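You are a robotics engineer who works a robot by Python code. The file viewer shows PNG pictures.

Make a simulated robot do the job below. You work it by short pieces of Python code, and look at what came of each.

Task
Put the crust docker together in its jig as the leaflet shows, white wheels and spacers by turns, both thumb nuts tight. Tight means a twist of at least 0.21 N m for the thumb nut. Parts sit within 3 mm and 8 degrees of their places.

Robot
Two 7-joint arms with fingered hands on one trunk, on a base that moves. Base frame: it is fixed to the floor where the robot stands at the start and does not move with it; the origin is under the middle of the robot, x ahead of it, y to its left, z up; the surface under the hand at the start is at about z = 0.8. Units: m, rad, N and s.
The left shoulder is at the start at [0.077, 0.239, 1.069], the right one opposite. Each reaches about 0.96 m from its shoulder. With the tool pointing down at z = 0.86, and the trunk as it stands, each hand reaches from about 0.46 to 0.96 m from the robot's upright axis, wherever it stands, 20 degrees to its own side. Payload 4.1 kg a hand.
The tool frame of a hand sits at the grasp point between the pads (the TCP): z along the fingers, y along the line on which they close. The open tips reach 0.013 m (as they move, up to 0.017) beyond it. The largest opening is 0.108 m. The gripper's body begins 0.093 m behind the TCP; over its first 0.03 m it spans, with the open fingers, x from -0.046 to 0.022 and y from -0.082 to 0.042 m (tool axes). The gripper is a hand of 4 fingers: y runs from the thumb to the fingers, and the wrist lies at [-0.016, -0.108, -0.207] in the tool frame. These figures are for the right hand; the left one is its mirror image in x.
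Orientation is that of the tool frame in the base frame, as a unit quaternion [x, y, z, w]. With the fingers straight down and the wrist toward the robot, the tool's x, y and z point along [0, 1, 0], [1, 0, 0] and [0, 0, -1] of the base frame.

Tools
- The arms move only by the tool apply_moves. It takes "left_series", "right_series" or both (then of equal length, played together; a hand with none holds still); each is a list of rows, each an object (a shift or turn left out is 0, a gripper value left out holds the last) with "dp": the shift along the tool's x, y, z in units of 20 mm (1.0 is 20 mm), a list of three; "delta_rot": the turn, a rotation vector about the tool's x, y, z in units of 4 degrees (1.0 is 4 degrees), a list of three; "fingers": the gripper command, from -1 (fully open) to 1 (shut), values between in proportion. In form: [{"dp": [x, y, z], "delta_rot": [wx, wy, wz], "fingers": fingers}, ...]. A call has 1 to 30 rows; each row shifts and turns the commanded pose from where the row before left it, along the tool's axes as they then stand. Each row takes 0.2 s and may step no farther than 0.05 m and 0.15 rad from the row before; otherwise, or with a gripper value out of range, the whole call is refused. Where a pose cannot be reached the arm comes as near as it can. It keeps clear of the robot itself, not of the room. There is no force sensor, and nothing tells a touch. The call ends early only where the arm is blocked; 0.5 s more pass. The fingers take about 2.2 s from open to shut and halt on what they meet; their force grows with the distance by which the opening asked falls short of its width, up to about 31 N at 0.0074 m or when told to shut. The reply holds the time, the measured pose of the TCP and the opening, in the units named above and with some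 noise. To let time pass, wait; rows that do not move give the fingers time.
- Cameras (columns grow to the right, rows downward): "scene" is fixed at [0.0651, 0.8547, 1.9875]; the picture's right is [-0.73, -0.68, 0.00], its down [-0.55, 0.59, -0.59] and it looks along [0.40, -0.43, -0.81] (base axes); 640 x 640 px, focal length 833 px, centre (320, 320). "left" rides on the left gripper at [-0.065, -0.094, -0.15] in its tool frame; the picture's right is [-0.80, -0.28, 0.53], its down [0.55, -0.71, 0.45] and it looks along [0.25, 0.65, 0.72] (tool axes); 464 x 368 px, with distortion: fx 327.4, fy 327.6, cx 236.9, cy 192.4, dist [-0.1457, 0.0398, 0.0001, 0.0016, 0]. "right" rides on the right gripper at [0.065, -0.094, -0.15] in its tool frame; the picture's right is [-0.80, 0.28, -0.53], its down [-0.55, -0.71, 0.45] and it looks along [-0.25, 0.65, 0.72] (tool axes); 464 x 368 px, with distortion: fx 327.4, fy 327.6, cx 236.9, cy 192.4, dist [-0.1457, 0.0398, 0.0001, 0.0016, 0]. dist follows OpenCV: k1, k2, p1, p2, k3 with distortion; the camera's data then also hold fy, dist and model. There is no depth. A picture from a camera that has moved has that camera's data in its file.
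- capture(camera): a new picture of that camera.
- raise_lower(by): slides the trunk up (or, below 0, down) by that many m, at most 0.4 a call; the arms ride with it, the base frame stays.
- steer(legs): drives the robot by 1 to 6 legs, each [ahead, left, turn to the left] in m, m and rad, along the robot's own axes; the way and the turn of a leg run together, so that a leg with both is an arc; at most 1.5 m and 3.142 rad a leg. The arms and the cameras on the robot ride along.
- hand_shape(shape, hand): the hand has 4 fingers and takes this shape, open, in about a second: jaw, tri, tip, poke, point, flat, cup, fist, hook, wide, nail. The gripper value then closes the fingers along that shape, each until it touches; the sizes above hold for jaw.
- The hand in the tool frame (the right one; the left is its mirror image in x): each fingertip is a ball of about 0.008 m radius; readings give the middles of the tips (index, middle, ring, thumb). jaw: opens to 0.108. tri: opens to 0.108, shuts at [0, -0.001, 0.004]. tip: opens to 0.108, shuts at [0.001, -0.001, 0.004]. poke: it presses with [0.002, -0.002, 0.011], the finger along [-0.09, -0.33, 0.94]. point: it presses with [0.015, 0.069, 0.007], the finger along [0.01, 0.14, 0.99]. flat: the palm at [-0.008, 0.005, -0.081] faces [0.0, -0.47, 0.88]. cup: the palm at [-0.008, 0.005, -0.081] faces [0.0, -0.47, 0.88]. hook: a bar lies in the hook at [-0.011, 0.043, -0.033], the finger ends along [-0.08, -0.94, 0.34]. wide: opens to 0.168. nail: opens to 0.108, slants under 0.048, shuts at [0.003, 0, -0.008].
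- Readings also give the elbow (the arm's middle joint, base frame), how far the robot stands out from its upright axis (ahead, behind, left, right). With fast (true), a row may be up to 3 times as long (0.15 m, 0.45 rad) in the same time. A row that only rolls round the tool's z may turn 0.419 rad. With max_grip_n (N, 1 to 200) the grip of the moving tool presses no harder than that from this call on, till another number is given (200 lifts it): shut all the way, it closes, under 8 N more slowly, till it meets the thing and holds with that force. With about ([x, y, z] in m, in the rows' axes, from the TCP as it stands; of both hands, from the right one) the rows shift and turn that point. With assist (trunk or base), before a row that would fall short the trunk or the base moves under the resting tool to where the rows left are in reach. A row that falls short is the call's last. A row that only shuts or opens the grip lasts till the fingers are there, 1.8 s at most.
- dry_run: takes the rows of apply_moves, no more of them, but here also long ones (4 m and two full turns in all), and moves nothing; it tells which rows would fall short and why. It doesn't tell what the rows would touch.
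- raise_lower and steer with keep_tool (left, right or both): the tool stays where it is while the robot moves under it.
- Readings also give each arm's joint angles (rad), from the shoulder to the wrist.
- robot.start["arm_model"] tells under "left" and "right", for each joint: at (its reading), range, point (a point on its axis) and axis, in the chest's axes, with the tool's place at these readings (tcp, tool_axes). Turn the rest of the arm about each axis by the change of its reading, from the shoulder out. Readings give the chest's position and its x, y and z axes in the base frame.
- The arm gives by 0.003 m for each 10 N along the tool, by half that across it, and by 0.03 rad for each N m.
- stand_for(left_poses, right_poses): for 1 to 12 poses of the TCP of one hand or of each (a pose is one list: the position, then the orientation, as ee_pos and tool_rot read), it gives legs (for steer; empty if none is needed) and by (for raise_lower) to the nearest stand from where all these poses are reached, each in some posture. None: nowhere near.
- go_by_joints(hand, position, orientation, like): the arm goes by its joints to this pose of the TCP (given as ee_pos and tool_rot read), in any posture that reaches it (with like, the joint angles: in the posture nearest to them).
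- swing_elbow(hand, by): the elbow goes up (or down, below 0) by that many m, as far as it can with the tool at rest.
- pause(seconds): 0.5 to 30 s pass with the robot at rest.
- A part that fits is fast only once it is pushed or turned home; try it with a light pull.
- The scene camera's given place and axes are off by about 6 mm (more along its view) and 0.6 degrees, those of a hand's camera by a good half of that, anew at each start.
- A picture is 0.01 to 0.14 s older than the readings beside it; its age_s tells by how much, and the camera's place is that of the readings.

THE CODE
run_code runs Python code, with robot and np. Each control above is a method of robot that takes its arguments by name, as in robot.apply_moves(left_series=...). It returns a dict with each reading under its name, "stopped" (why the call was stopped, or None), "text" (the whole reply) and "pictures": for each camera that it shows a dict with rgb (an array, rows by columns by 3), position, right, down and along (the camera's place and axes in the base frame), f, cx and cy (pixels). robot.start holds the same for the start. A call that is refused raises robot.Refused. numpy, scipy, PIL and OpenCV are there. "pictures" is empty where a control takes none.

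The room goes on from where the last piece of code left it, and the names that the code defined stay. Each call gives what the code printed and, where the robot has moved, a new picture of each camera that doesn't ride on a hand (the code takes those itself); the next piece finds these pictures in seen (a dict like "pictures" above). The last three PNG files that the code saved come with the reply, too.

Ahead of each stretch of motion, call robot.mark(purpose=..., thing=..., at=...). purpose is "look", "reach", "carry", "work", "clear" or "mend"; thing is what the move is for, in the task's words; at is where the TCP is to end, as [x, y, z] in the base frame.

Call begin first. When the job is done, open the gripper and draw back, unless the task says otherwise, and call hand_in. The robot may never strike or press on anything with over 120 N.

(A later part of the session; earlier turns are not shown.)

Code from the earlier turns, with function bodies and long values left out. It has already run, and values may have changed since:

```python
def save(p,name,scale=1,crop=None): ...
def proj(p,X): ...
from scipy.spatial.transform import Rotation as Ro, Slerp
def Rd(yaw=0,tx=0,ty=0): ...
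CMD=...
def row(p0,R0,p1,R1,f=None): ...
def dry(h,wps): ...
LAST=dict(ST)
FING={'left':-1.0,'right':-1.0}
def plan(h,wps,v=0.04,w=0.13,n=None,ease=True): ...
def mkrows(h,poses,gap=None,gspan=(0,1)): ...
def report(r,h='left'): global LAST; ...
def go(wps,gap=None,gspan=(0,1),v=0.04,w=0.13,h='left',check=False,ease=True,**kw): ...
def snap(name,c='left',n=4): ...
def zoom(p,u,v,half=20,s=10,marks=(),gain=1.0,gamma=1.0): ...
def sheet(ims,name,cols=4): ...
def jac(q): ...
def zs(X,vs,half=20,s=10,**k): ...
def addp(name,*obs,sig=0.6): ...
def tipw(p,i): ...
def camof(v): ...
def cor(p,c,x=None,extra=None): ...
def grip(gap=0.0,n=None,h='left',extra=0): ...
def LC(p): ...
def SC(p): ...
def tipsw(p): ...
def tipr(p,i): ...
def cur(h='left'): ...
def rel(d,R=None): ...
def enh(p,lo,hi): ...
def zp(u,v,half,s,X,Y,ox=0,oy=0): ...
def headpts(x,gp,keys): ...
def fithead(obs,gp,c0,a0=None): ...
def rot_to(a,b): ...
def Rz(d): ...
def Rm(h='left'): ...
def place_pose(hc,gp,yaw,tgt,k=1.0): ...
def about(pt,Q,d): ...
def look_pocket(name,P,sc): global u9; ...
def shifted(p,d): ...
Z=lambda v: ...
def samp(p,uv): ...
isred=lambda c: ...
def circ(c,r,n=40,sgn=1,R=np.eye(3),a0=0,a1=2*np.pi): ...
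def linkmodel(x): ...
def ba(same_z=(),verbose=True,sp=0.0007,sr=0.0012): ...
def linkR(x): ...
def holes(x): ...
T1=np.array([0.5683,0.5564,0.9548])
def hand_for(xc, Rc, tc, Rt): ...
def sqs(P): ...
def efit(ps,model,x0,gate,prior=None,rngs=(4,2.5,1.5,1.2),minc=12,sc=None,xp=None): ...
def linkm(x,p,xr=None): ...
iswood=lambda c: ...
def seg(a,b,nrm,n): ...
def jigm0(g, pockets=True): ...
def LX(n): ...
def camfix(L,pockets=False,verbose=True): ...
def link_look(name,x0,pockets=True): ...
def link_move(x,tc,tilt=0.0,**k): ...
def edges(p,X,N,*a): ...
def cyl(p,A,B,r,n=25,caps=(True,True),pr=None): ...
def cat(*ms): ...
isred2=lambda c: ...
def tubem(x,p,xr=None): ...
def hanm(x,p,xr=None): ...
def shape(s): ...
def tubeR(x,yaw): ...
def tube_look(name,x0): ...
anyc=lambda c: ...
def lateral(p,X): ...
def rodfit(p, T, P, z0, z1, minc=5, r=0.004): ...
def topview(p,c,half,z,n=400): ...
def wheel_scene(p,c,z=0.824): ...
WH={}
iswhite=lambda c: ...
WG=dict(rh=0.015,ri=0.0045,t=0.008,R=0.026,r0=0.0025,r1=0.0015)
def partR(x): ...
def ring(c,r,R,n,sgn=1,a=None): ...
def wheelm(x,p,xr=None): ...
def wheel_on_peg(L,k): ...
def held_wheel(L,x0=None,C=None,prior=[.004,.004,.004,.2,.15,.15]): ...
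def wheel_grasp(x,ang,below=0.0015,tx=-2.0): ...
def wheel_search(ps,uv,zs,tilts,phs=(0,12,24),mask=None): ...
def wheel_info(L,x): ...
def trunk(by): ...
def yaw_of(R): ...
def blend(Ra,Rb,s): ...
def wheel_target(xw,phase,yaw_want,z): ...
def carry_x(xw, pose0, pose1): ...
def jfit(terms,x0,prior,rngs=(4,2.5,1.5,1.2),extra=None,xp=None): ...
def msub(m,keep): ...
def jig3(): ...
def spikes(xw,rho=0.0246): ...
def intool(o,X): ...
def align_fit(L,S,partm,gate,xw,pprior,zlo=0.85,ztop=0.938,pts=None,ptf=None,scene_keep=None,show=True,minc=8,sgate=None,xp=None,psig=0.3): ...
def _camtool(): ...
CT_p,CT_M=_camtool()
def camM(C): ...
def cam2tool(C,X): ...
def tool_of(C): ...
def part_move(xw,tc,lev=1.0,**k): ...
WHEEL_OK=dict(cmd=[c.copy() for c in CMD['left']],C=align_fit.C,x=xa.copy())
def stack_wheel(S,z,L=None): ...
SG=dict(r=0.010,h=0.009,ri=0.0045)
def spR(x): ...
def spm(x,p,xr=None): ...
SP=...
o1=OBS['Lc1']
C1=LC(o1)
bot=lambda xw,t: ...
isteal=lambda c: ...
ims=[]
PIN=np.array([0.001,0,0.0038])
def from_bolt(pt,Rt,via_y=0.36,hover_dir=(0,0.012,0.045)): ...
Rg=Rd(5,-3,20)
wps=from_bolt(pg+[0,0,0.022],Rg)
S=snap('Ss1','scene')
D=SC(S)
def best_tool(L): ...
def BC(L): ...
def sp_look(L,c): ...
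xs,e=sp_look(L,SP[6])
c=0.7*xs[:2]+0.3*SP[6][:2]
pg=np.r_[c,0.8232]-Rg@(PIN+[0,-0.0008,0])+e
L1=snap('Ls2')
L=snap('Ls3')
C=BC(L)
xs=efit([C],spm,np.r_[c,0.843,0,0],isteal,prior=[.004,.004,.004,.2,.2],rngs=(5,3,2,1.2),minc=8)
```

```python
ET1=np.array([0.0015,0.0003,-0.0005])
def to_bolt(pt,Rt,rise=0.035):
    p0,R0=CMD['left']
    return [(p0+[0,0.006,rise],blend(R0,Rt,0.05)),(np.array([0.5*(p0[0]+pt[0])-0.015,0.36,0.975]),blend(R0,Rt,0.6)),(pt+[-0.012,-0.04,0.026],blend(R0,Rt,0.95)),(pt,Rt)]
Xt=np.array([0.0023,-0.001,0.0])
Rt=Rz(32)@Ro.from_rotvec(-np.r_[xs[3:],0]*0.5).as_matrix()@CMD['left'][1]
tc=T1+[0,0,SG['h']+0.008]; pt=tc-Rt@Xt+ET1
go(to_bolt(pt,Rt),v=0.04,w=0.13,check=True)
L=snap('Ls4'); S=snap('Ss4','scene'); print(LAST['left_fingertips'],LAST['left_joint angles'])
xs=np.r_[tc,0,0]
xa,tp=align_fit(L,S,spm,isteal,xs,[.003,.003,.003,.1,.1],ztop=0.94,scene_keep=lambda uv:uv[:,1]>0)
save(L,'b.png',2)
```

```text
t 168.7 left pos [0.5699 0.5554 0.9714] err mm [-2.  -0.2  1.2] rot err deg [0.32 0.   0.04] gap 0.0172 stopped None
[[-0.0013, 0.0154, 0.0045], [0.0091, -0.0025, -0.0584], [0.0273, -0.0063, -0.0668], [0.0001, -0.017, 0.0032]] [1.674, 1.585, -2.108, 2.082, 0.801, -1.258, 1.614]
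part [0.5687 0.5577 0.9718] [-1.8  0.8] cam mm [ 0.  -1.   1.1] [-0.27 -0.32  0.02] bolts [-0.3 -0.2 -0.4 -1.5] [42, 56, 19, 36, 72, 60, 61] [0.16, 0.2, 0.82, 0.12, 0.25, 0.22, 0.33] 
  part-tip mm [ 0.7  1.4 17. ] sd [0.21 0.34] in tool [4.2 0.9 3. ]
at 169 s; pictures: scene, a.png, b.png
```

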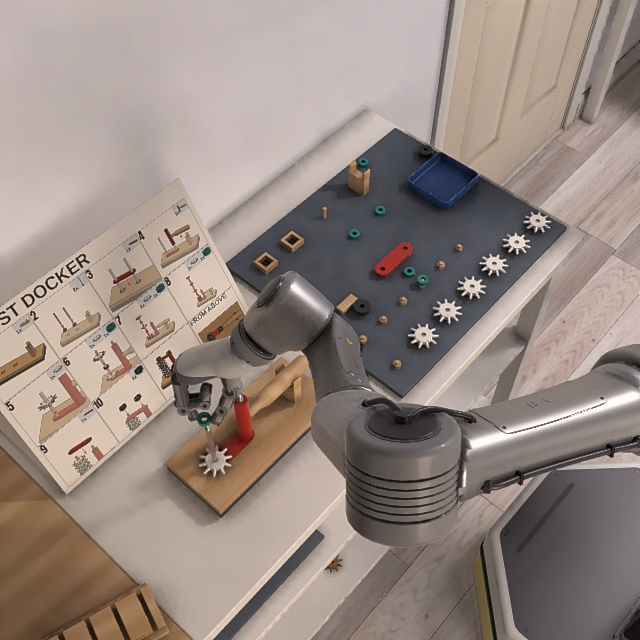

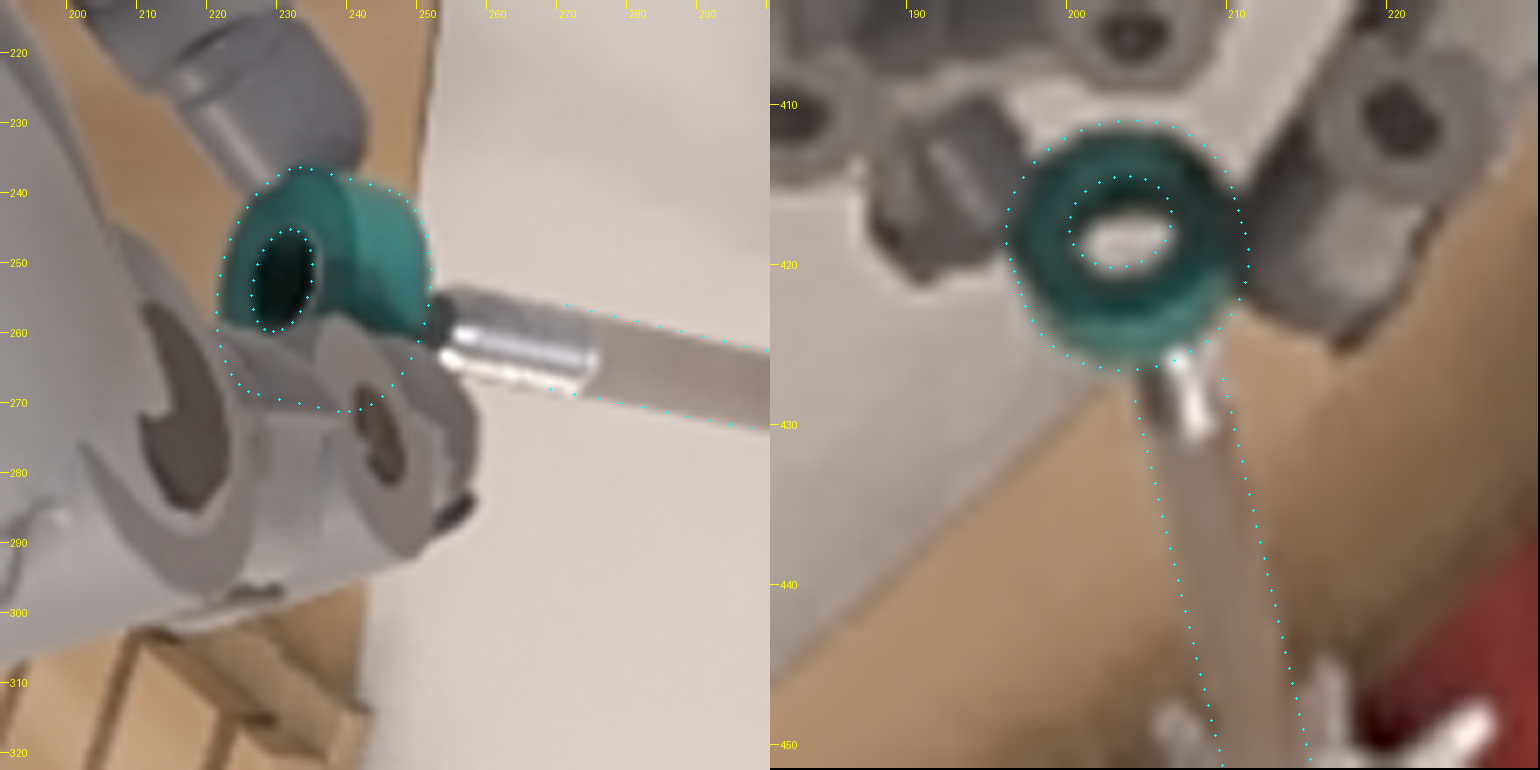

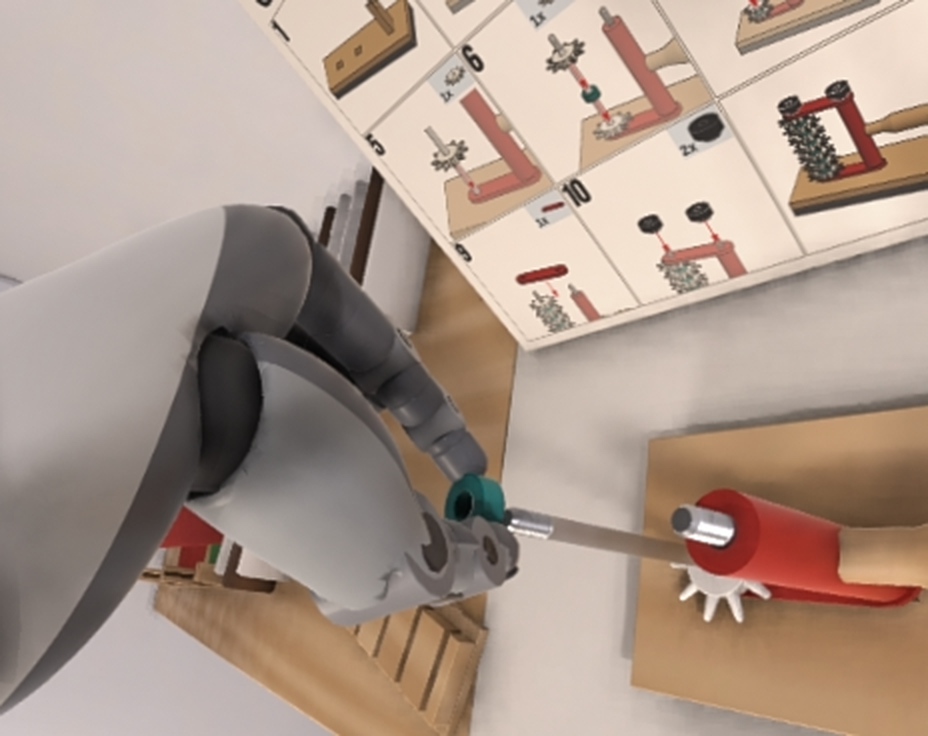

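```python
ALL=lambda uv:uv[:,1]>0
def sp_measure(xs,name,ztop=0.935,pr=.002):
    L=snap('L'+name); S=snap('S'+name,'scene')
    return align_fit(L,S,spm,isteal,xs,[pr,pr,pr,.1,.1],ztop=ztop,scene_keep=ALL)
xs=part_move(xa,tp+[0,0,SG['h']+0.002],lev=0.5,v=0.005)
xa,tp=sp_measure(xs,'s5')
d=tp-xa[:3]; d[2]=0
if np.linalg.norm(d)<0.0012:
    go([rel(d+[0,0,-0.001]),rel(d+[0,0,-0.014])],v=0.004)
    xs=xa.copy(); xs[:3]+=d+[0,0,-0.014]; xa,tp=sp_measure(xs,'s6',0.925)
```

```text
t 169.8 left pos [0.5689 0.5526 0.9646] err mm [-2.3 -1.5  0.9] rot err deg [-0.16  0.18  0.13] gap 0.0169 stopped None
part [0.5679 0.5563 0.9649] [-1.  0.] cam mm [ 0.2 -0.9  2. ] [-0.28 -0.24  0.06] bolts [-0.1 -0.3 -0.4 -1.4] [43, 54, 18, 35, 72, 60, 53] [0.19, 0.2, 0.76, 0.1, 0.21, 0.18, 0.3] 
  part-tip mm [-0.4  0.2 10.1] sd [0.22 0.34] in tool [4.3 1.2 3.1]
t 171.3 left pos [0.5697 0.5538 0.9503] err mm [-1.9 -0.1  0.6] rot err deg [-0.16  0.18  0.13] gap 0.0157 stopped None
part [0.5675 0.5566 0.9527] [3. 0.] cam mm [ 0.4 -1.3  0.5] [-0.33  0.    0.03] bolts [ 0.2  0.4  0.3 -1.3] [23, 50, 19, 33, 68, 60, 33] [0.12, 0.22, 0.61, 0.26, 0.12, 0.21, 0.15] 
  part-tip mm [-1.  -0.2 -2.1] sd [0.26 0.41] in tool [ 6.2 -0.9  0.6]
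at 171 s; pictures: scene, a.png
```

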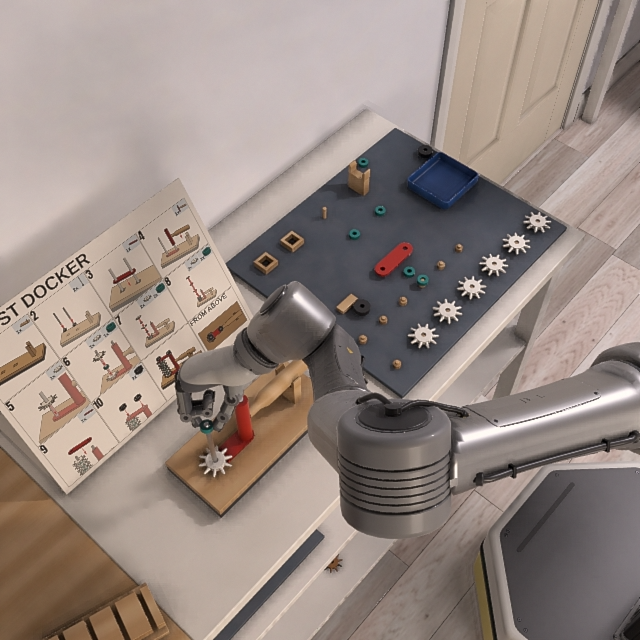

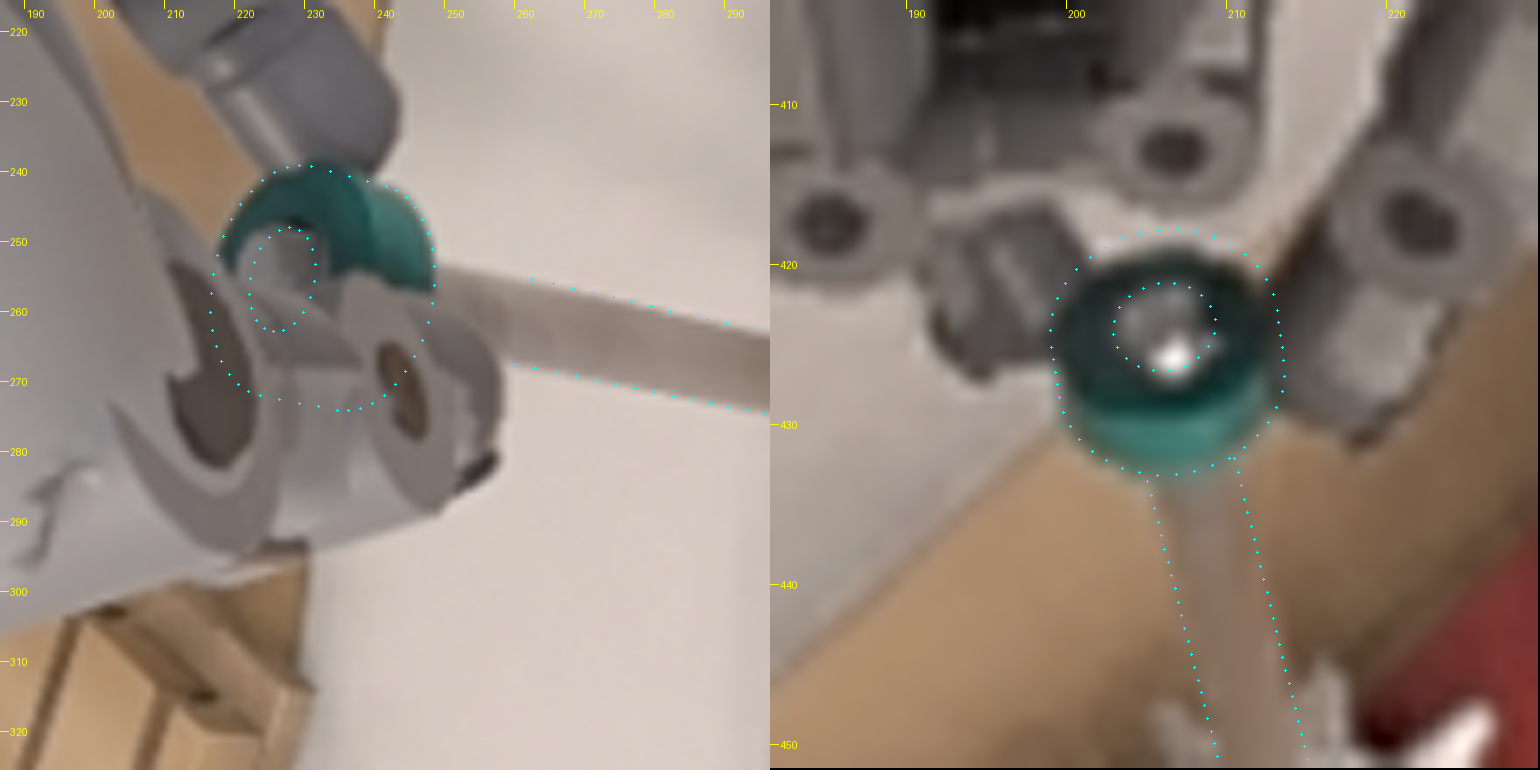

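```python
robot.mark(purpose='clear',thing='spacer 1',at=list(CMD['left'][0]+[0,0,0.04]))
grip(0.052,n=30)
S=snap('Ss7','scene'); L=snap('Ls7')
sheet([zoom(S,212,445,40,10,gamma=.8),zoom(L,330,270,100,4,gamma=.8)],'a.png')
print(LAST['left_fingertips'])
print([ (j['range']) for j in robot.start['arm_model']['left']['joints']] if 'joints' in robot.start['arm_model']['left'] else robot.start['arm_model']['left'])
for k in(6,5,4,3,2,1):
    c,ph=WH[k]
    for yaw in(ph+18,ph-18,ph-54):
        Rg=Rd(yaw,-1,0); pg=np.r_[c,0.823]
        t=dry('left',from_bolt(pg+[0,0,0.02],Rg)+[(pg,Rg)])['text']; print(k,round(yaw),t[:150].split('\n')[0])
```

```text
t 172.9 left pos [0.5704 0.5534 0.9501] err mm [-1.2 -0.5  0.4] rot err deg [-0.16  0.18  0.13] gap 0.051 stopped None
  tips [[0.0002, 0.0335, 0.004], [0.0098, -0.004, -0.0518], [0.0276, -0.0067, -0.0599], [0.002, -0.0339, 0.0032]]
[[0.0002, 0.0335, 0.004], [0.0098, -0.004, -0.0518], [0.0276, -0.0067, -0.0599], [0.002, -0.0339, 0.0032]]
{'at': [0.31346, 1.78181, 0.31765, 2.02755, 1.69454, -1.47393, 0.60144], 'range': [[-1.15192, 2.96706], [-0.40143, 2.56563], [-2.56563, 2.56563], [0.03491, 2.51327], [-2.86234, 2.86234], [-2.00713, 2.00713], [-3.00197, 3.00197]], 'point': [[0.0662, 0.164, 0.0008], [0.0729, 0.2372, 0.002], [0.076, 0.3494, 0.0267], [0.1085, 0.6063, 0.1025], [0.1956, 0.5723, 0.1609], [0.3846, 0.4995, 0.2776], [0.418, 0.4996, 0.2339]], 'axis': [[0.0011, -0.9549, -0.297], [0.9502, -0.0916, 0.2978], [-0.0266, -0.9762, -0.2153], [0.5917, 0.1582, -0.7905], [-0.7113, 0.5638, -0.4197], [-0.4494, -0.8239, -0.3452], [-0.6067, -0.0022, 0.7949]], 'slides': [False, False, False, False, False, False, False], 'tcp': [0.4941, 0.4838, 0.0712], 'tool_axes': [[-0.0005, 1.0, 0.0024], [1.0, 0.0005, 0.0061], [0.0061, 0.0024, -1.0]]}
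6 23 every row is in reach
6 -13 every row is in reach
6 -49 every row is in reach
5 9 every row is in reach
5 -27 every row is in reach
5 -63 every row is in reach
4 31 every row is in reach
4 -5 every row is in reach
4 -41 every row is in reach
3 17 every row is in reach
3 -19 every row is in reach
3 -55 every row is in reach
2 4 every row is in reach
2 -32 every row is in reach
2 -68 every row is in reach
1 17 every row is in reach
1 -19 every row is in reach
1 -55 every row is in reach
at 173 s; pictures: scene, a.png
```

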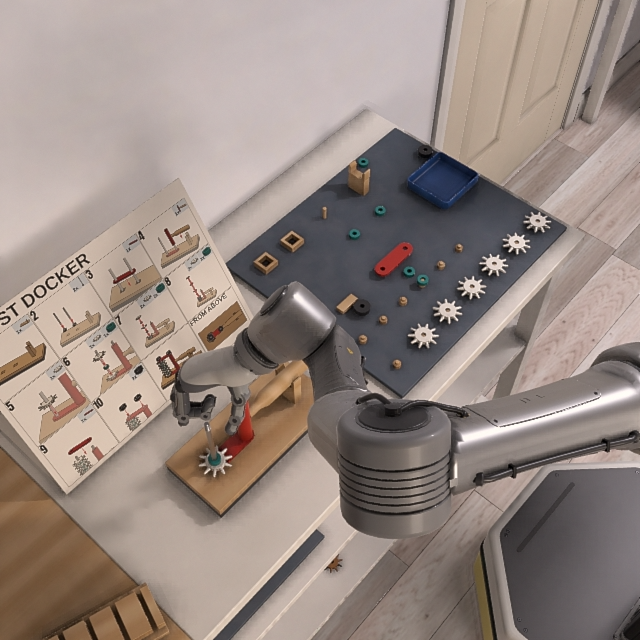

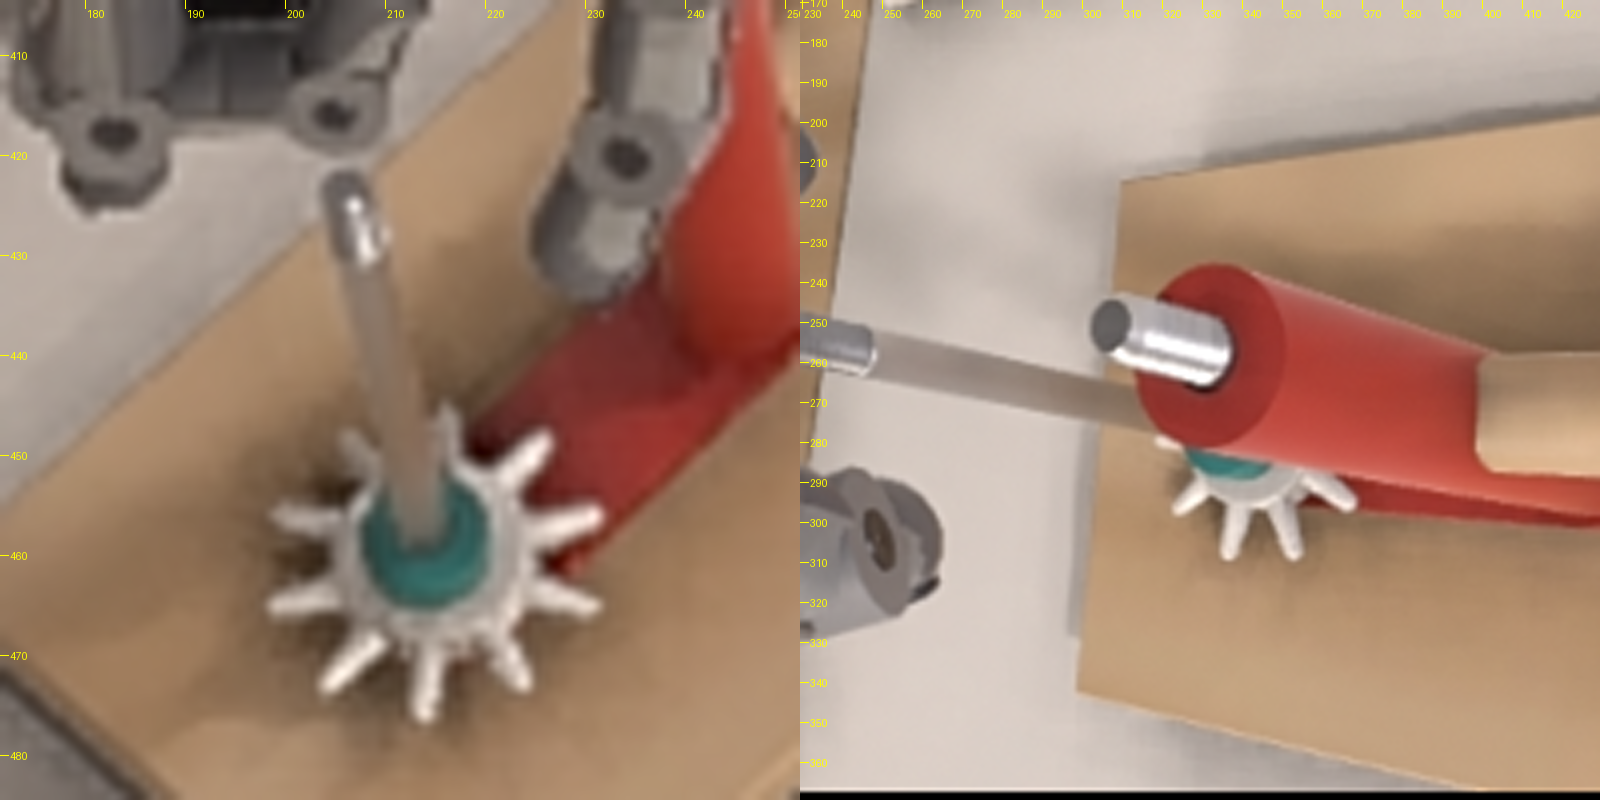

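```python
def wheel_look(L,k):
    c,ph=WH[k]; C=BC(L); edges.inner=True
    xw=efit([C],wheelm,np.r_[c,0.826,np.radians(ph),0,0],iswhite,prior=[.005,.005,1e-5,.2,1e-4,1e-4],rngs=(5,3,1.5,1.2)); e=L['cmd'][0]-best_tool(L)[0]
    print('wheel',xw[:3],round(np.degrees(xw[3]),1),efit.rms,efit.n,'cmd-best',(e*1e3).round(1)); return xw,e
def scene_wheel(S,k):
    c,ph=WH[k]; edges.inner=True; best=None
    for dp in(-12,0,12):
        xw=efit([SC(S)],wheelm,np.r_[c,0.826,np.radians(ph+dp),0,0],iswhite,prior=[.005,.005,1e-5,.2,1e-4,1e-4],rngs=(3,1.5,1.2)); s_=sum(efit.n)/(efit.rms+.1)
        if best is None or s_>best[0]: best=(s_,xw,efit.rms,efit.n)
    print('scene wheel',k,best[1][:2],round(np.degrees(best[1][3]),1),best[2:]); return best[1]
for k in(6,5,4,3,2,1): scene_wheel(S,k)
k=6; c,ph=WH[k]; yaw=ph+18
robot.mark(purpose='reach',thing='white wheel 2',at=[c[0],c[1],0.823])
Rg=Rd(yaw,-1,0); pg=np.r_[c,0.823]-Rg@[0.001,0,0]
go(from_bolt(pg+[0,0,0.02],Rg),v=0.045,w=0.13,check=True)
L=snap('Lw6a'); xw,e=wheel_look(L,k); C=BC(L); print(LAST['left_joint angles'])
sheet([zoom(L,250,260,60,8,gamma=.8,marks=[proj(C,wheelm(xw,C)[0])])],'a.png')
```

```text
scene wheel 6 [0.4852 0.1504] 5.1 (0.16, [152])
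scene wheel 5 [0.4869 0.0811] -9.1 (0.15, [154])
scene wheel 4 [0.4872 0.0103] 13.1 (0.15, [153])
scene wheel 3 [ 0.4892 -0.0594] -1.2 (0.2, [150])
scene wheel 2 [ 0.489  -0.1292] -15.0 (0.16, [154])
scene wheel 1 [ 0.4906 -0.2   ] 7.2 (0.17, [151])
Traceback (most recent call last):
  File "code106", line 15, in <module>
    go(from_bolt(pg+[0,0,0.02],Rg),v=0.045,w=0.13,check=True)
    ~~^^^^^^^^^^^^^^^^^^^^^^^^^^^^^^^^^^^^^^^^^^^^^^^^^^^^^^^
  File "code8", line 40, in go
    assert 'every row is in reach' in d['text'],d['text']
           ^^^^^^^^^^^^^^^^^^^^^^^^^^^^^^^^^^^^
AssertionError: left hand would fall short: row 7, 8, 9, 10 (row 7: joint 3, 4 at its end (1 is at the shoulder); short by 0.012 m and 0.017 rad; another posture of the arm reaches the last pose; with assist the robot looks for a place from which the rows are in reach)
left fingertips at the last pose, as now bent (base frame): [[0.517, 0.16, 0.84], [0.477, 0.153, 0.895], [0.467, 0.168, 0.903], [0.453, 0.135, 0.839]]
at 173 s; pictures: scene
```

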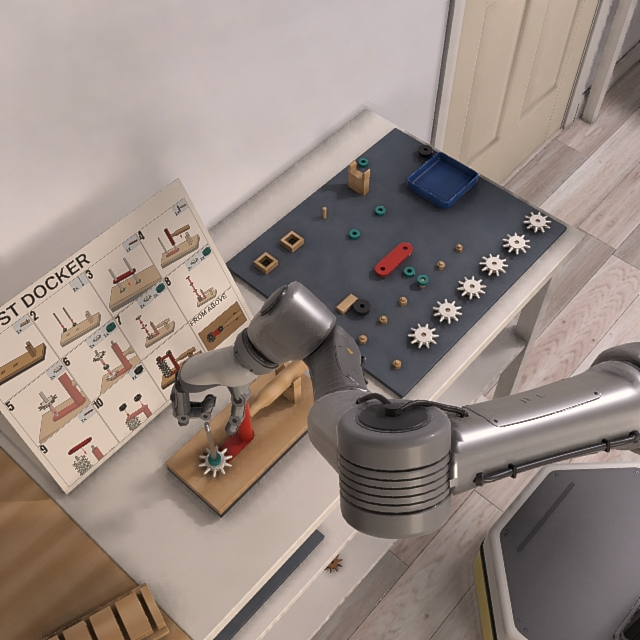

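```python
WH[1]=(WH[1][0],7.2); WH[2]=(WH[2][0],-14.8)
def from_bolt(pt,Rt,xm=0.58,hover_dir=(0.008,0.012,0.04)):
    p0,R0=CMD['left']; up=np.r_[p0[:2],0.985]
    return [(up,R0),(np.array([xm,p0[1]-0.09,1.0]),blend(R0,Rt,0.3)),(np.array([max(xm-0.02,pt[0]*.5+xm*.5),min(0.30,pt[1]*0.5+0.23),0.945]),blend(R0,Rt,0.75)),(pt+np.array(hover_dir),blend(R0,Rt,0.98)),(pt,Rt)]
def test(wps,v=0.045,w=0.13):
    rows=mkrows('left',plan('left',wps,v,w)); t=robot.dry_run(left_series=rows)['text']; return len(rows),t.split('\n')[0][:170]
for yaw in(ph+18,ph-18,ph-54):
    Rg=Rd(yaw,-1,0); pg=np.r_[c,0.823]-Rg@[0.001,0,0]
    print(yaw,test(from_bolt(pg+[0,0,0.02],Rg)+[(pg,Rg)]))
```

```text
23.15440371022209 (15, 'every row is in reach')
-12.845596289777907 (14, 'every row is in reach')
-48.84559628977791 (16, 'every row is in reach')
at 173 s; pictures: scene
```

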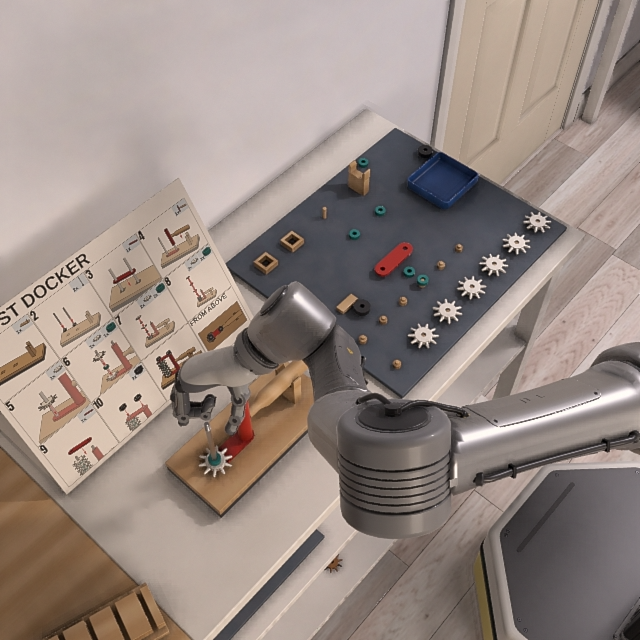

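```python
yaw=ph-18
Rg=Rd(yaw,-1,0); pg=np.r_[c,0.823]-Rg@[0.001,0,0]
go(from_bolt(pg+[0,0,0.02],Rg),v=0.045,w=0.13,check=True)
L=snap('Lw6a'); xw,e=wheel_look(L,k); C=BC(L); print(LAST['left_joint angles'])
sheet([zoom(L,250,260,60,8,gamma=.8,marks=[proj(C,wheelm(xw,C)[0])])],'a.png')
```

```text
t 176.8 left pos [0.4849 0.1451 0.8433] err mm [ 0.6 -2.2  0.3] rot err deg [-0.03  0.19  0.34] gap 0.0531 stopped None
wheel [0.4864 0.1515 0.826 ] 5.0 0.22 [131] cmd-best [-0.8  1.4 -0.2]
[1.337, 1.061, -2.028, 2.428, 0.166, -1.162, 1.946]
at 177 s; pictures: scene, a.png
```

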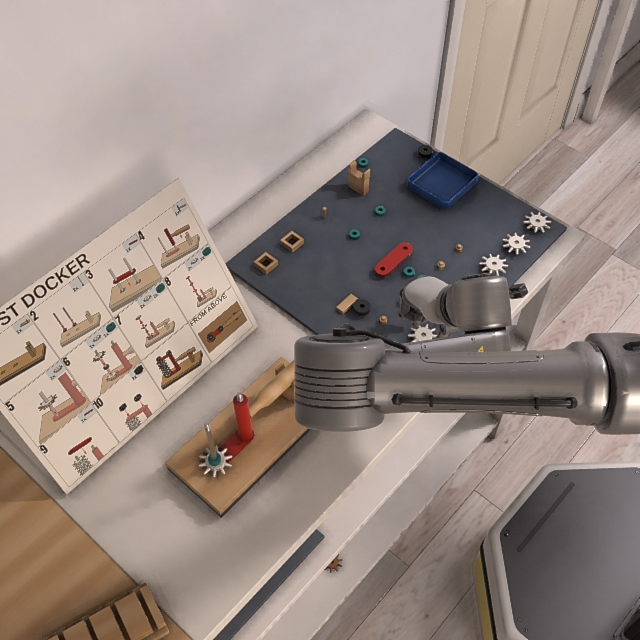

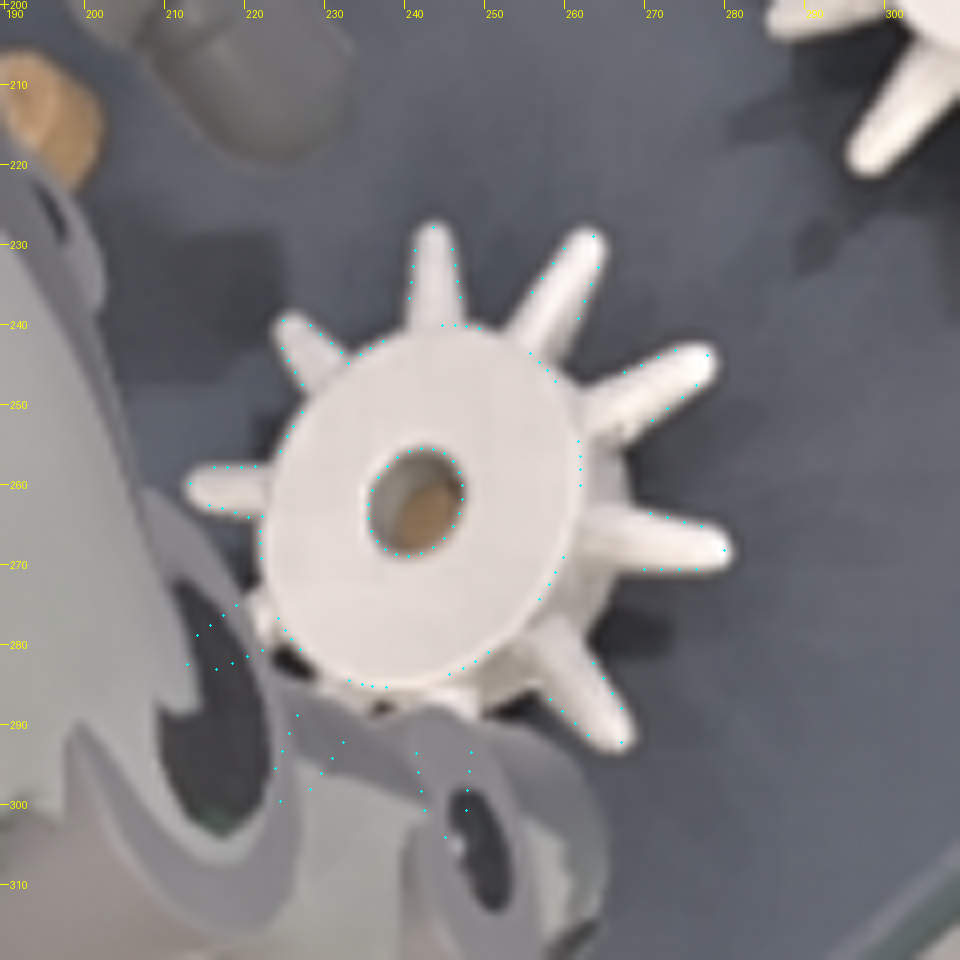

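```python
def wheel_down(xw,e,cs,yaw,z=0.8232):
    Rg=Rd(yaw,-1,0); c=0.6*xw[:2]+0.4*np.array(cs); pg=np.r_[c+e[:2],z]-Rg@[0.001,0,0]
    go([(pg+[0,0,0.010],Rg),(pg,Rg)],v=0.007); print(LAST['left_fingertips'])
wheel_down(xw,e,(0.4852,0.1504),np.degrees(xw[3])-18)
L0=snap('Lw6b'); x0,_=wheel_look(L0,k); wheel_info(L0,x0)
sheet([zoom(L0,235,255,55,8,gamma=.8,marks=[proj(BC(L0),wheelm(x0,BC(L0))[0])]+list(proj(BC(L0),np.array(tipsw(L0))[[0,3]])))],'a.png')
```

```text
t 178.1 left pos [0.4861 0.1501 0.8243] err mm [ 1.2 -1.4  1.1] rot err deg [-0.03  0.19  0.46] gap 0.0531 stopped None
[[0.0002, 0.0335, 0.004], [0.0099, -0.0047, -0.0511], [0.0276, -0.0067, -0.0599], [0.002, -0.0339, 0.0032]]
wheel [0.4857 0.1515 0.826 ] 5.2 0.17 [128] cmd-best [-0.8  1.2 -0.5]
mid [0.4857 0.1515 0.8223] normal [-0. -0.  1.] tips in wheel frame [array([ 32.3, -11.4,  -1.5]), array([-31.4,  10.8,  -1.7])]
low spikes [[0.4612, 0.1493, 0.8223], [0.4672, 0.1353, 0.8223], [0.4646, 0.1641, 0.8223]]
at 178 s; pictures: scene, a.png
```

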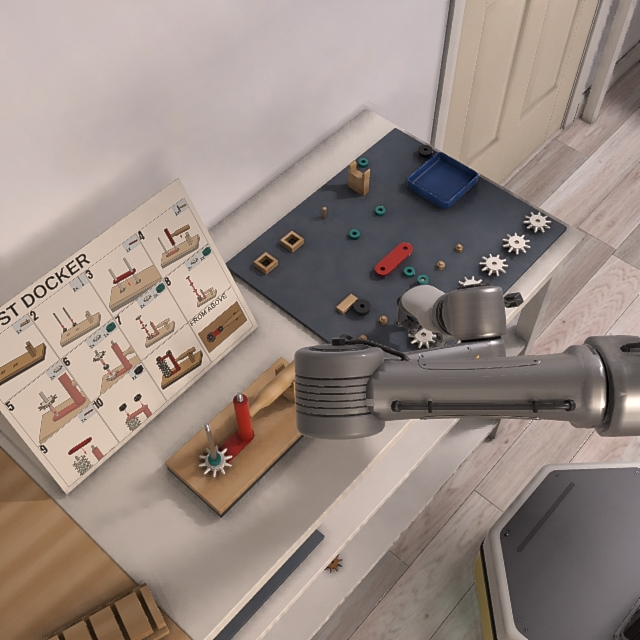

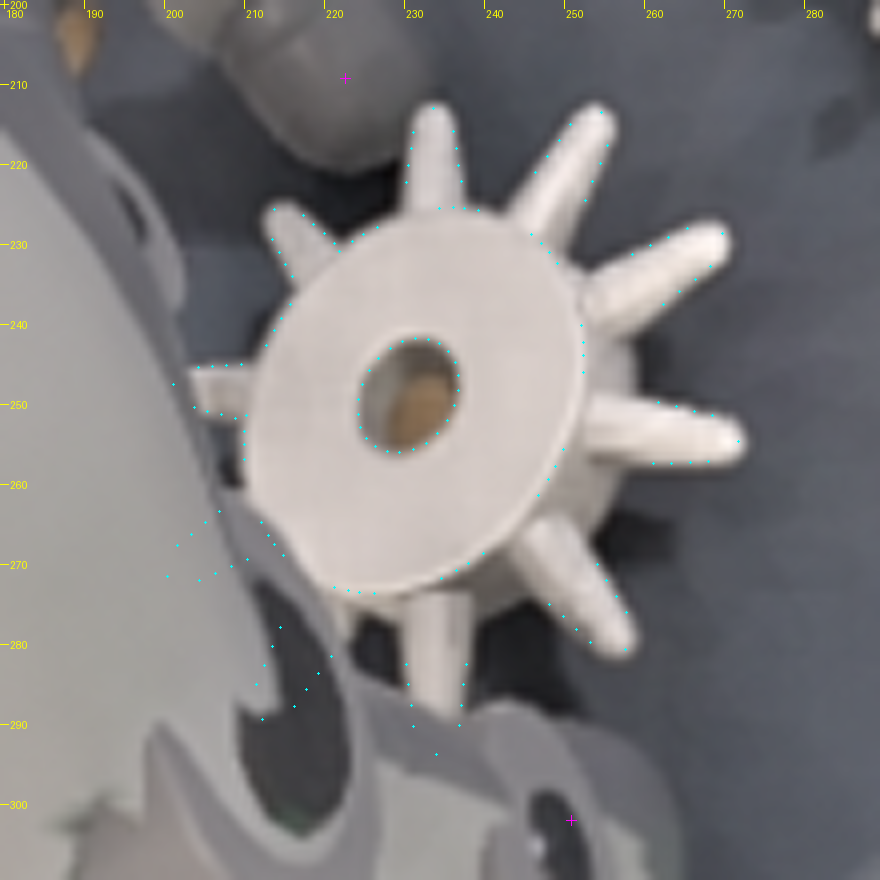

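```python
def sink_and_grip(dz,n=6,extra=2,dxy=(0,0)):
    p0,R0=CMD['left']; p=p0+[dxy[0],dxy[1],-dz]
    rows=[row(p0,R0,p,R0,None),{'fingers':1.0}]+[{}]*extra
    r=robot.apply_moves(left_series=rows,max_grip_n=n); CMD['left']=[p,R0]; FING['left']=1.0; report(r); print('  tips',r['left_fingertips'][0],r['left_fingertips'][3])
sink_and_grip(0.0008)
L1=snap('Lw6c'); C=BC(L1); x1=held_wheel(L1,x0,C,prior=[.003,.003,.003,.2,.2,.2]); wheel_info(L1,x1)
sheet([zoom(L1,235,255,55,8,gamma=.8,marks=[proj(C,wheelm(x1,C)[0])]+list(proj(C,np.array(tipsw(L1))[[0,3]])))],'a.png')
```

```text
t 179.9 left pos [0.4866 0.1503 0.8248] err mm [ 1.7 -1.2  2.4] rot err deg [-0.05  0.03  0.47] gap 0.0278 stopped None
  tips [0.0004, 0.0221, 0.0057] [0.0029, -0.0299, 0.0019]
held [0.484  0.1521 0.8268] [3.1 1.  0.5] 0.15 [117] in tool mm [ 0.  -2.2 -2. ]
mid [0.484  0.1522 0.8231] normal [ 0.01 -0.02  1.  ] tips in wheel frame [array([24. , -7.6, -3.3]), array([-25.5,   8.8,  -1.1])]
low spikes [[0.4928, 0.1292, 0.8226], [0.5046, 0.1388, 0.8227], [0.4777, 0.1284, 0.8227]]
at 180 s; pictures: scene, a.png
```

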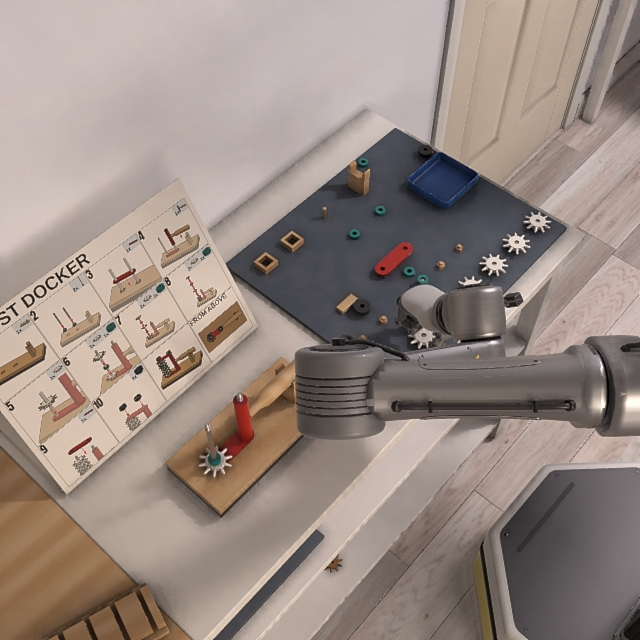

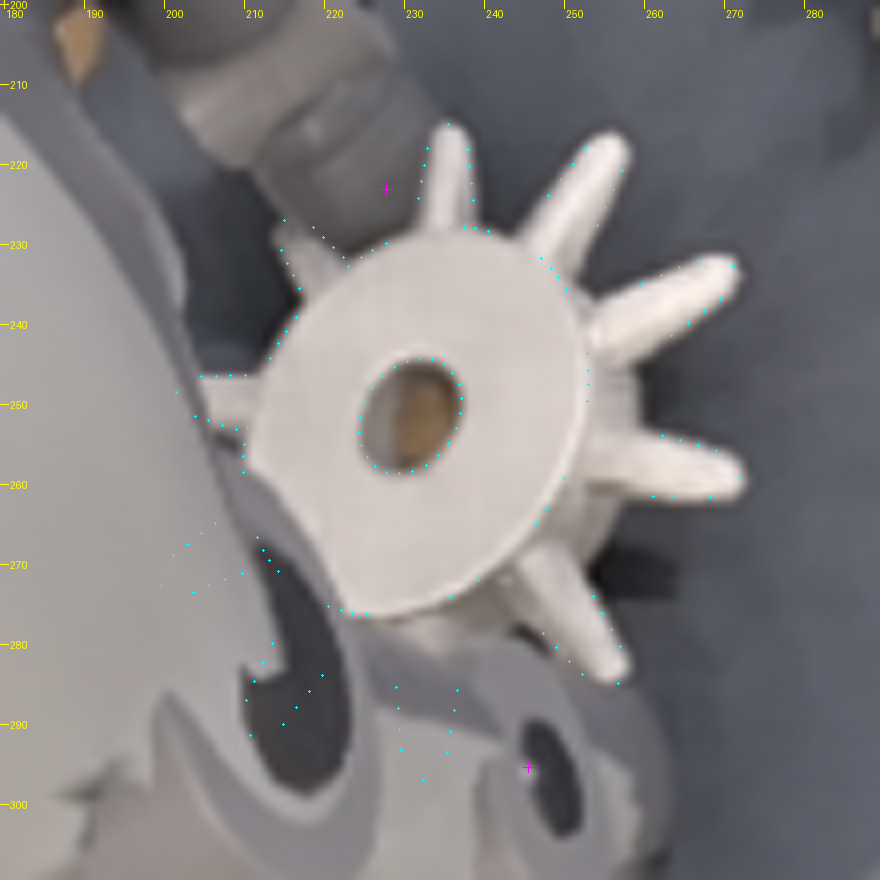

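```python
robot.mark(purpose='carry',thing='white wheel 2',at=[0.568,0.556,0.965])
def lift(dzs=(0.002,0.002,0.002,0.004,0.006,0.004)):
    p0,R0=CMD['left']; rows=[]
    for dz in dzs: p=p0+[0,0,dz]; rows.append(row(p0,R0,p,R0,None)); p0=p
    r=robot.apply_moves(left_series=rows); CMD['left']=[p0,R0]; report(r); print('  tips',r['left_fingertips'][0],r['left_fingertips'][3])
lift()
L=snap('Lw6d'); C=BC(L); x2=x1.copy(); x2[2]+=0.018; x2=held_wheel(L,x2,C,prior=[.004,.004,.004,.2,.3,.3]); wheel_info(L,x2)
sheet([zoom(L,235,255,55,8,gamma=.8,marks=[proj(C,wheelm(x2,C)[0])]+list(proj(C,np.array(tipsw(L))[[0,3]])))],'a.png')
```

```text
t 181.6 left pos [0.4849 0.1517 0.8422] err mm [ 0.   0.2 -0.2] rot err deg [-0.03  0.19  0.46] gap 0.0164 stopped None
  tips [-0.0018, 0.0126, 0.0055] [0.0031, -0.0312, 0.0031]
held [0.4823 0.1525 0.8436] [ 4.1  9.  15.1] 0.33 [69] in tool mm [-0.8 -2.  -1.5]
mid [0.4813 0.153  0.84  ] normal [ 0.26 -0.15  0.95] tips in wheel frame [array([15.2, -7.1,  1.9]), array([-24.1,   9.3,  -9.4])]
low spikes [[0.5013, 0.1406, 0.8326], [0.5051, 0.1553, 0.834], [0.4898, 0.1307, 0.8341]]
at 182 s; pictures: scene, a.png
```

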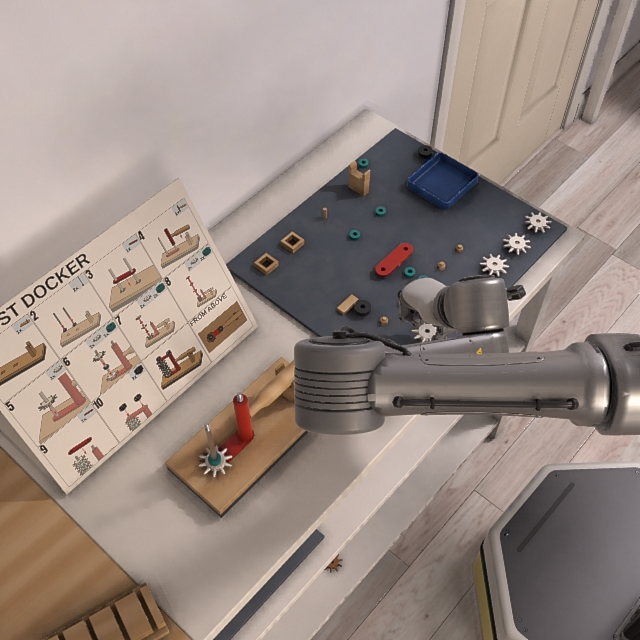

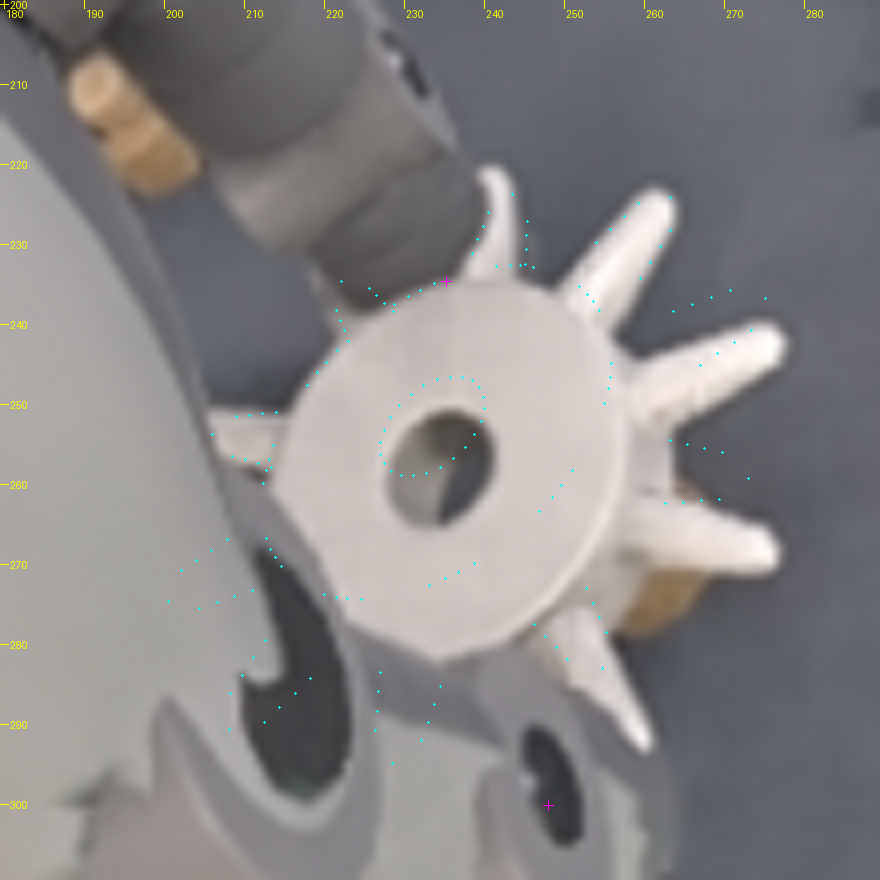

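```python
def tipmid(L): t=np.array(L['rd']['left_fingertips']); return (t[0]+t[3])/2
def wheel_in_hand(L,ph,show=True):
    C=BC(L); p,R=best_tool(L); m=tipmid(L); out=[]; edges.inner=True
    for dz in(-0.007,-0.004):
      for dx in(-0.002,0.002):
        for dp in(-8,0,8):
            x0=np.r_[p+R@(m+[dx,0,dz]),np.radians(ph+dp),0,0]
            xx=efit([C],wheelm,x0,iswhite,prior=[.004,.004,.004,.3,.3,.3],rngs=(5,3,2,1.2),minc=8); out.append((sum(efit.n)/(efit.rms+.12),xx,efit.rms,efit.n))
    out.sort(key=lambda a:-a[0]); _,xx,rms,n=out[0]
    mid=cam2tool(C,xx[:3]-partR(xx)[:,2]*WG['t']/2)
    print('held',xx[:3],np.degrees(xx[3:]).round(1),rms,n,'mid in tool',(mid*1e3).round(1),'tipmid',(m*1e3).round(1),'normal in tool',(R.T@partR(xx)[:,2]).round(2))
    if show: sheet([zoom(L,235,255,50,8,gamma=.8,marks=[proj(C,wheelm(xx,C)[0])])],'b.png')
    return xx
x2=wheel_in_hand(L,5)
```

```text
held [0.4774 0.153  0.8457] [0.6 3.1 0.9] 0.1 [105] mid in tool [ 0.3 -8.   0.2] tipmid [ 0.6 -9.3  4.3] normal in tool [-0.05  0.04 -1.  ]
at 182 s; pictures: b.png
```

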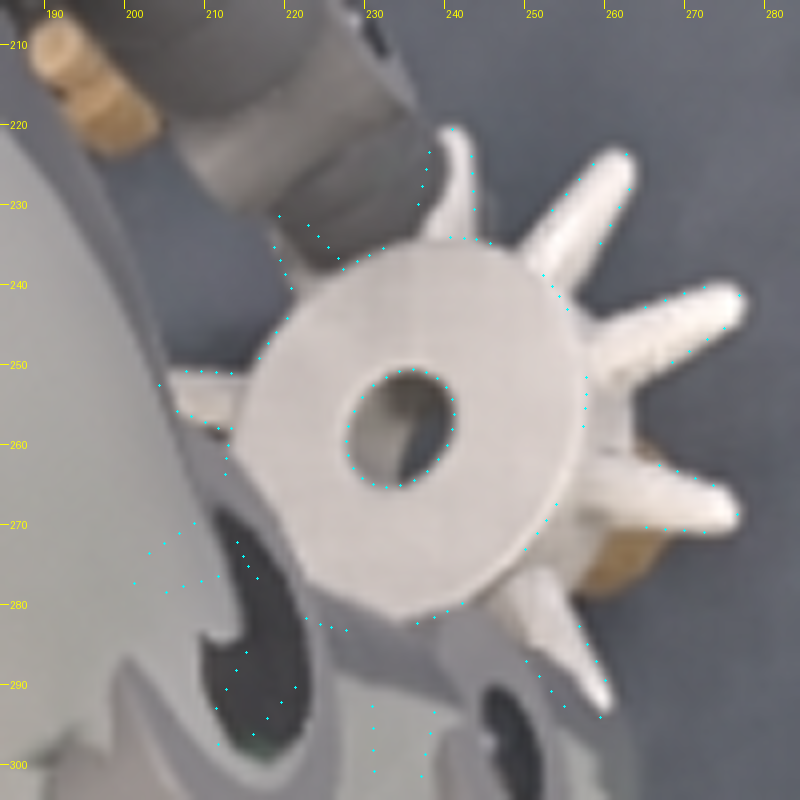

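```python
pc,Rc=WHEEL_OK['cmd']; print('ET1 from wheel 1',(pc+Rc@[0.0006,-0.0103,-0.0043]-T1)[:2])
ET1=np.array([0.001,-0.0008,-0.0008])
def top_in_tool(L,xx,h):
    # top centre in the tool frame, depth fixed by the fingertip midpoint
    C=BC(L); n=partR(xx)[:,2] if len(xx)==6 else spR(xx)[:,2]
    X=cam2tool(C,xx[:3]); M=cam2tool(C,xx[:3]-n*h/2); r=(M-CT_p)/np.linalg.norm(M-CT_p)
    return X+r*(tipmid(L)[1]-M[1])/r[1]
def to_bolt(pt,Rt,rise=0.03):
    p0,R0=CMD['left']
    return [(p0+[0.006,0.006,rise],blend(R0,Rt,0.03)),(np.array([max(0.555,0.5*(p0[0]+pt[0])),0.31,0.95]),blend(R0,Rt,0.4)),(pt+[0.002,-0.085,0.028],blend(R0,Rt,0.85)),(pt+[0,-0.012,0.012],Rt),(pt,Rt)]
def wheel_to_bolt(L,xx,phase,yaw_want,hover=0.008):
    Xt=top_in_tool(L,xx,WG['t']); best=None
    for kk in range(10):
        R=Rz(phase+36*kk)@partR(xx).T@CMD['left'][1]; e_=abs((yaw_of(R)-yaw_want+180)%360-180)
        if best is None or e_<best[0]: best=(e_,R,phase+36*kk)
    _,Rt,ph_=best; tc=T1+[0,0,WG['t']+hover]; pt=tc-Rt@Xt+ET1; print('yaw',yaw_of(Rt),'Xt',Xt)
    go(to_bolt(pt,Rt),v=0.04,w=0.13,check=True)
    return np.r_[tc,np.radians(ph_),0,0]
xw=wheel_to_bolt(L,x2,4,35)
L=snap('Lw6e'); S=snap('Sw6e','scene'); print(LAST['left_fingertips'],LAST['left_joint angles'])
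xa,tp=align_fit(L,S,wheelm,iswhite,xw,[.003,.003,.003,.1,.1,.1],ztop=0.935)
```

```text
ET1 from wheel 1 [ 0.0003 -0.0022]
yaw 26.47414995825853 Xt [-0.0009 -0.0091 -0.0056]
t 185.4 left pos [0.5761 0.5599 0.9638] err mm [-1.3 -0.4 -0.4] rot err deg [0.14 0.14 0.25] gap 0.0171 stopped None
[[-0.0018, 0.0126, 0.0055], [0.0085, -0.004, -0.0629], [0.027, -0.0054, -0.0705], [0.0028, -0.0308, 0.0026]] [1.527, 1.784, -2.012, 2.04, 0.763, -0.702, 1.548]
part [0.5704 0.5561 0.97  ] [40.2  0.2  0.3] cam mm [ 0.1 -0.5  1.2] [-0.2  -0.04  0.1 ] bolts [-0.4 -0.1 -0.2 -0.4] [93, 58, 27, 31, 77, 59] [0.24, 0.15, 0.5, 0.19, 0.17, 0.26] 
  part-tip mm [ 2.5 -0.2 15.2] sd [0.53 0.81] in tool [ 0.1 -7.4 -3.9]
at 185 s; pictures: scene, a.png
```

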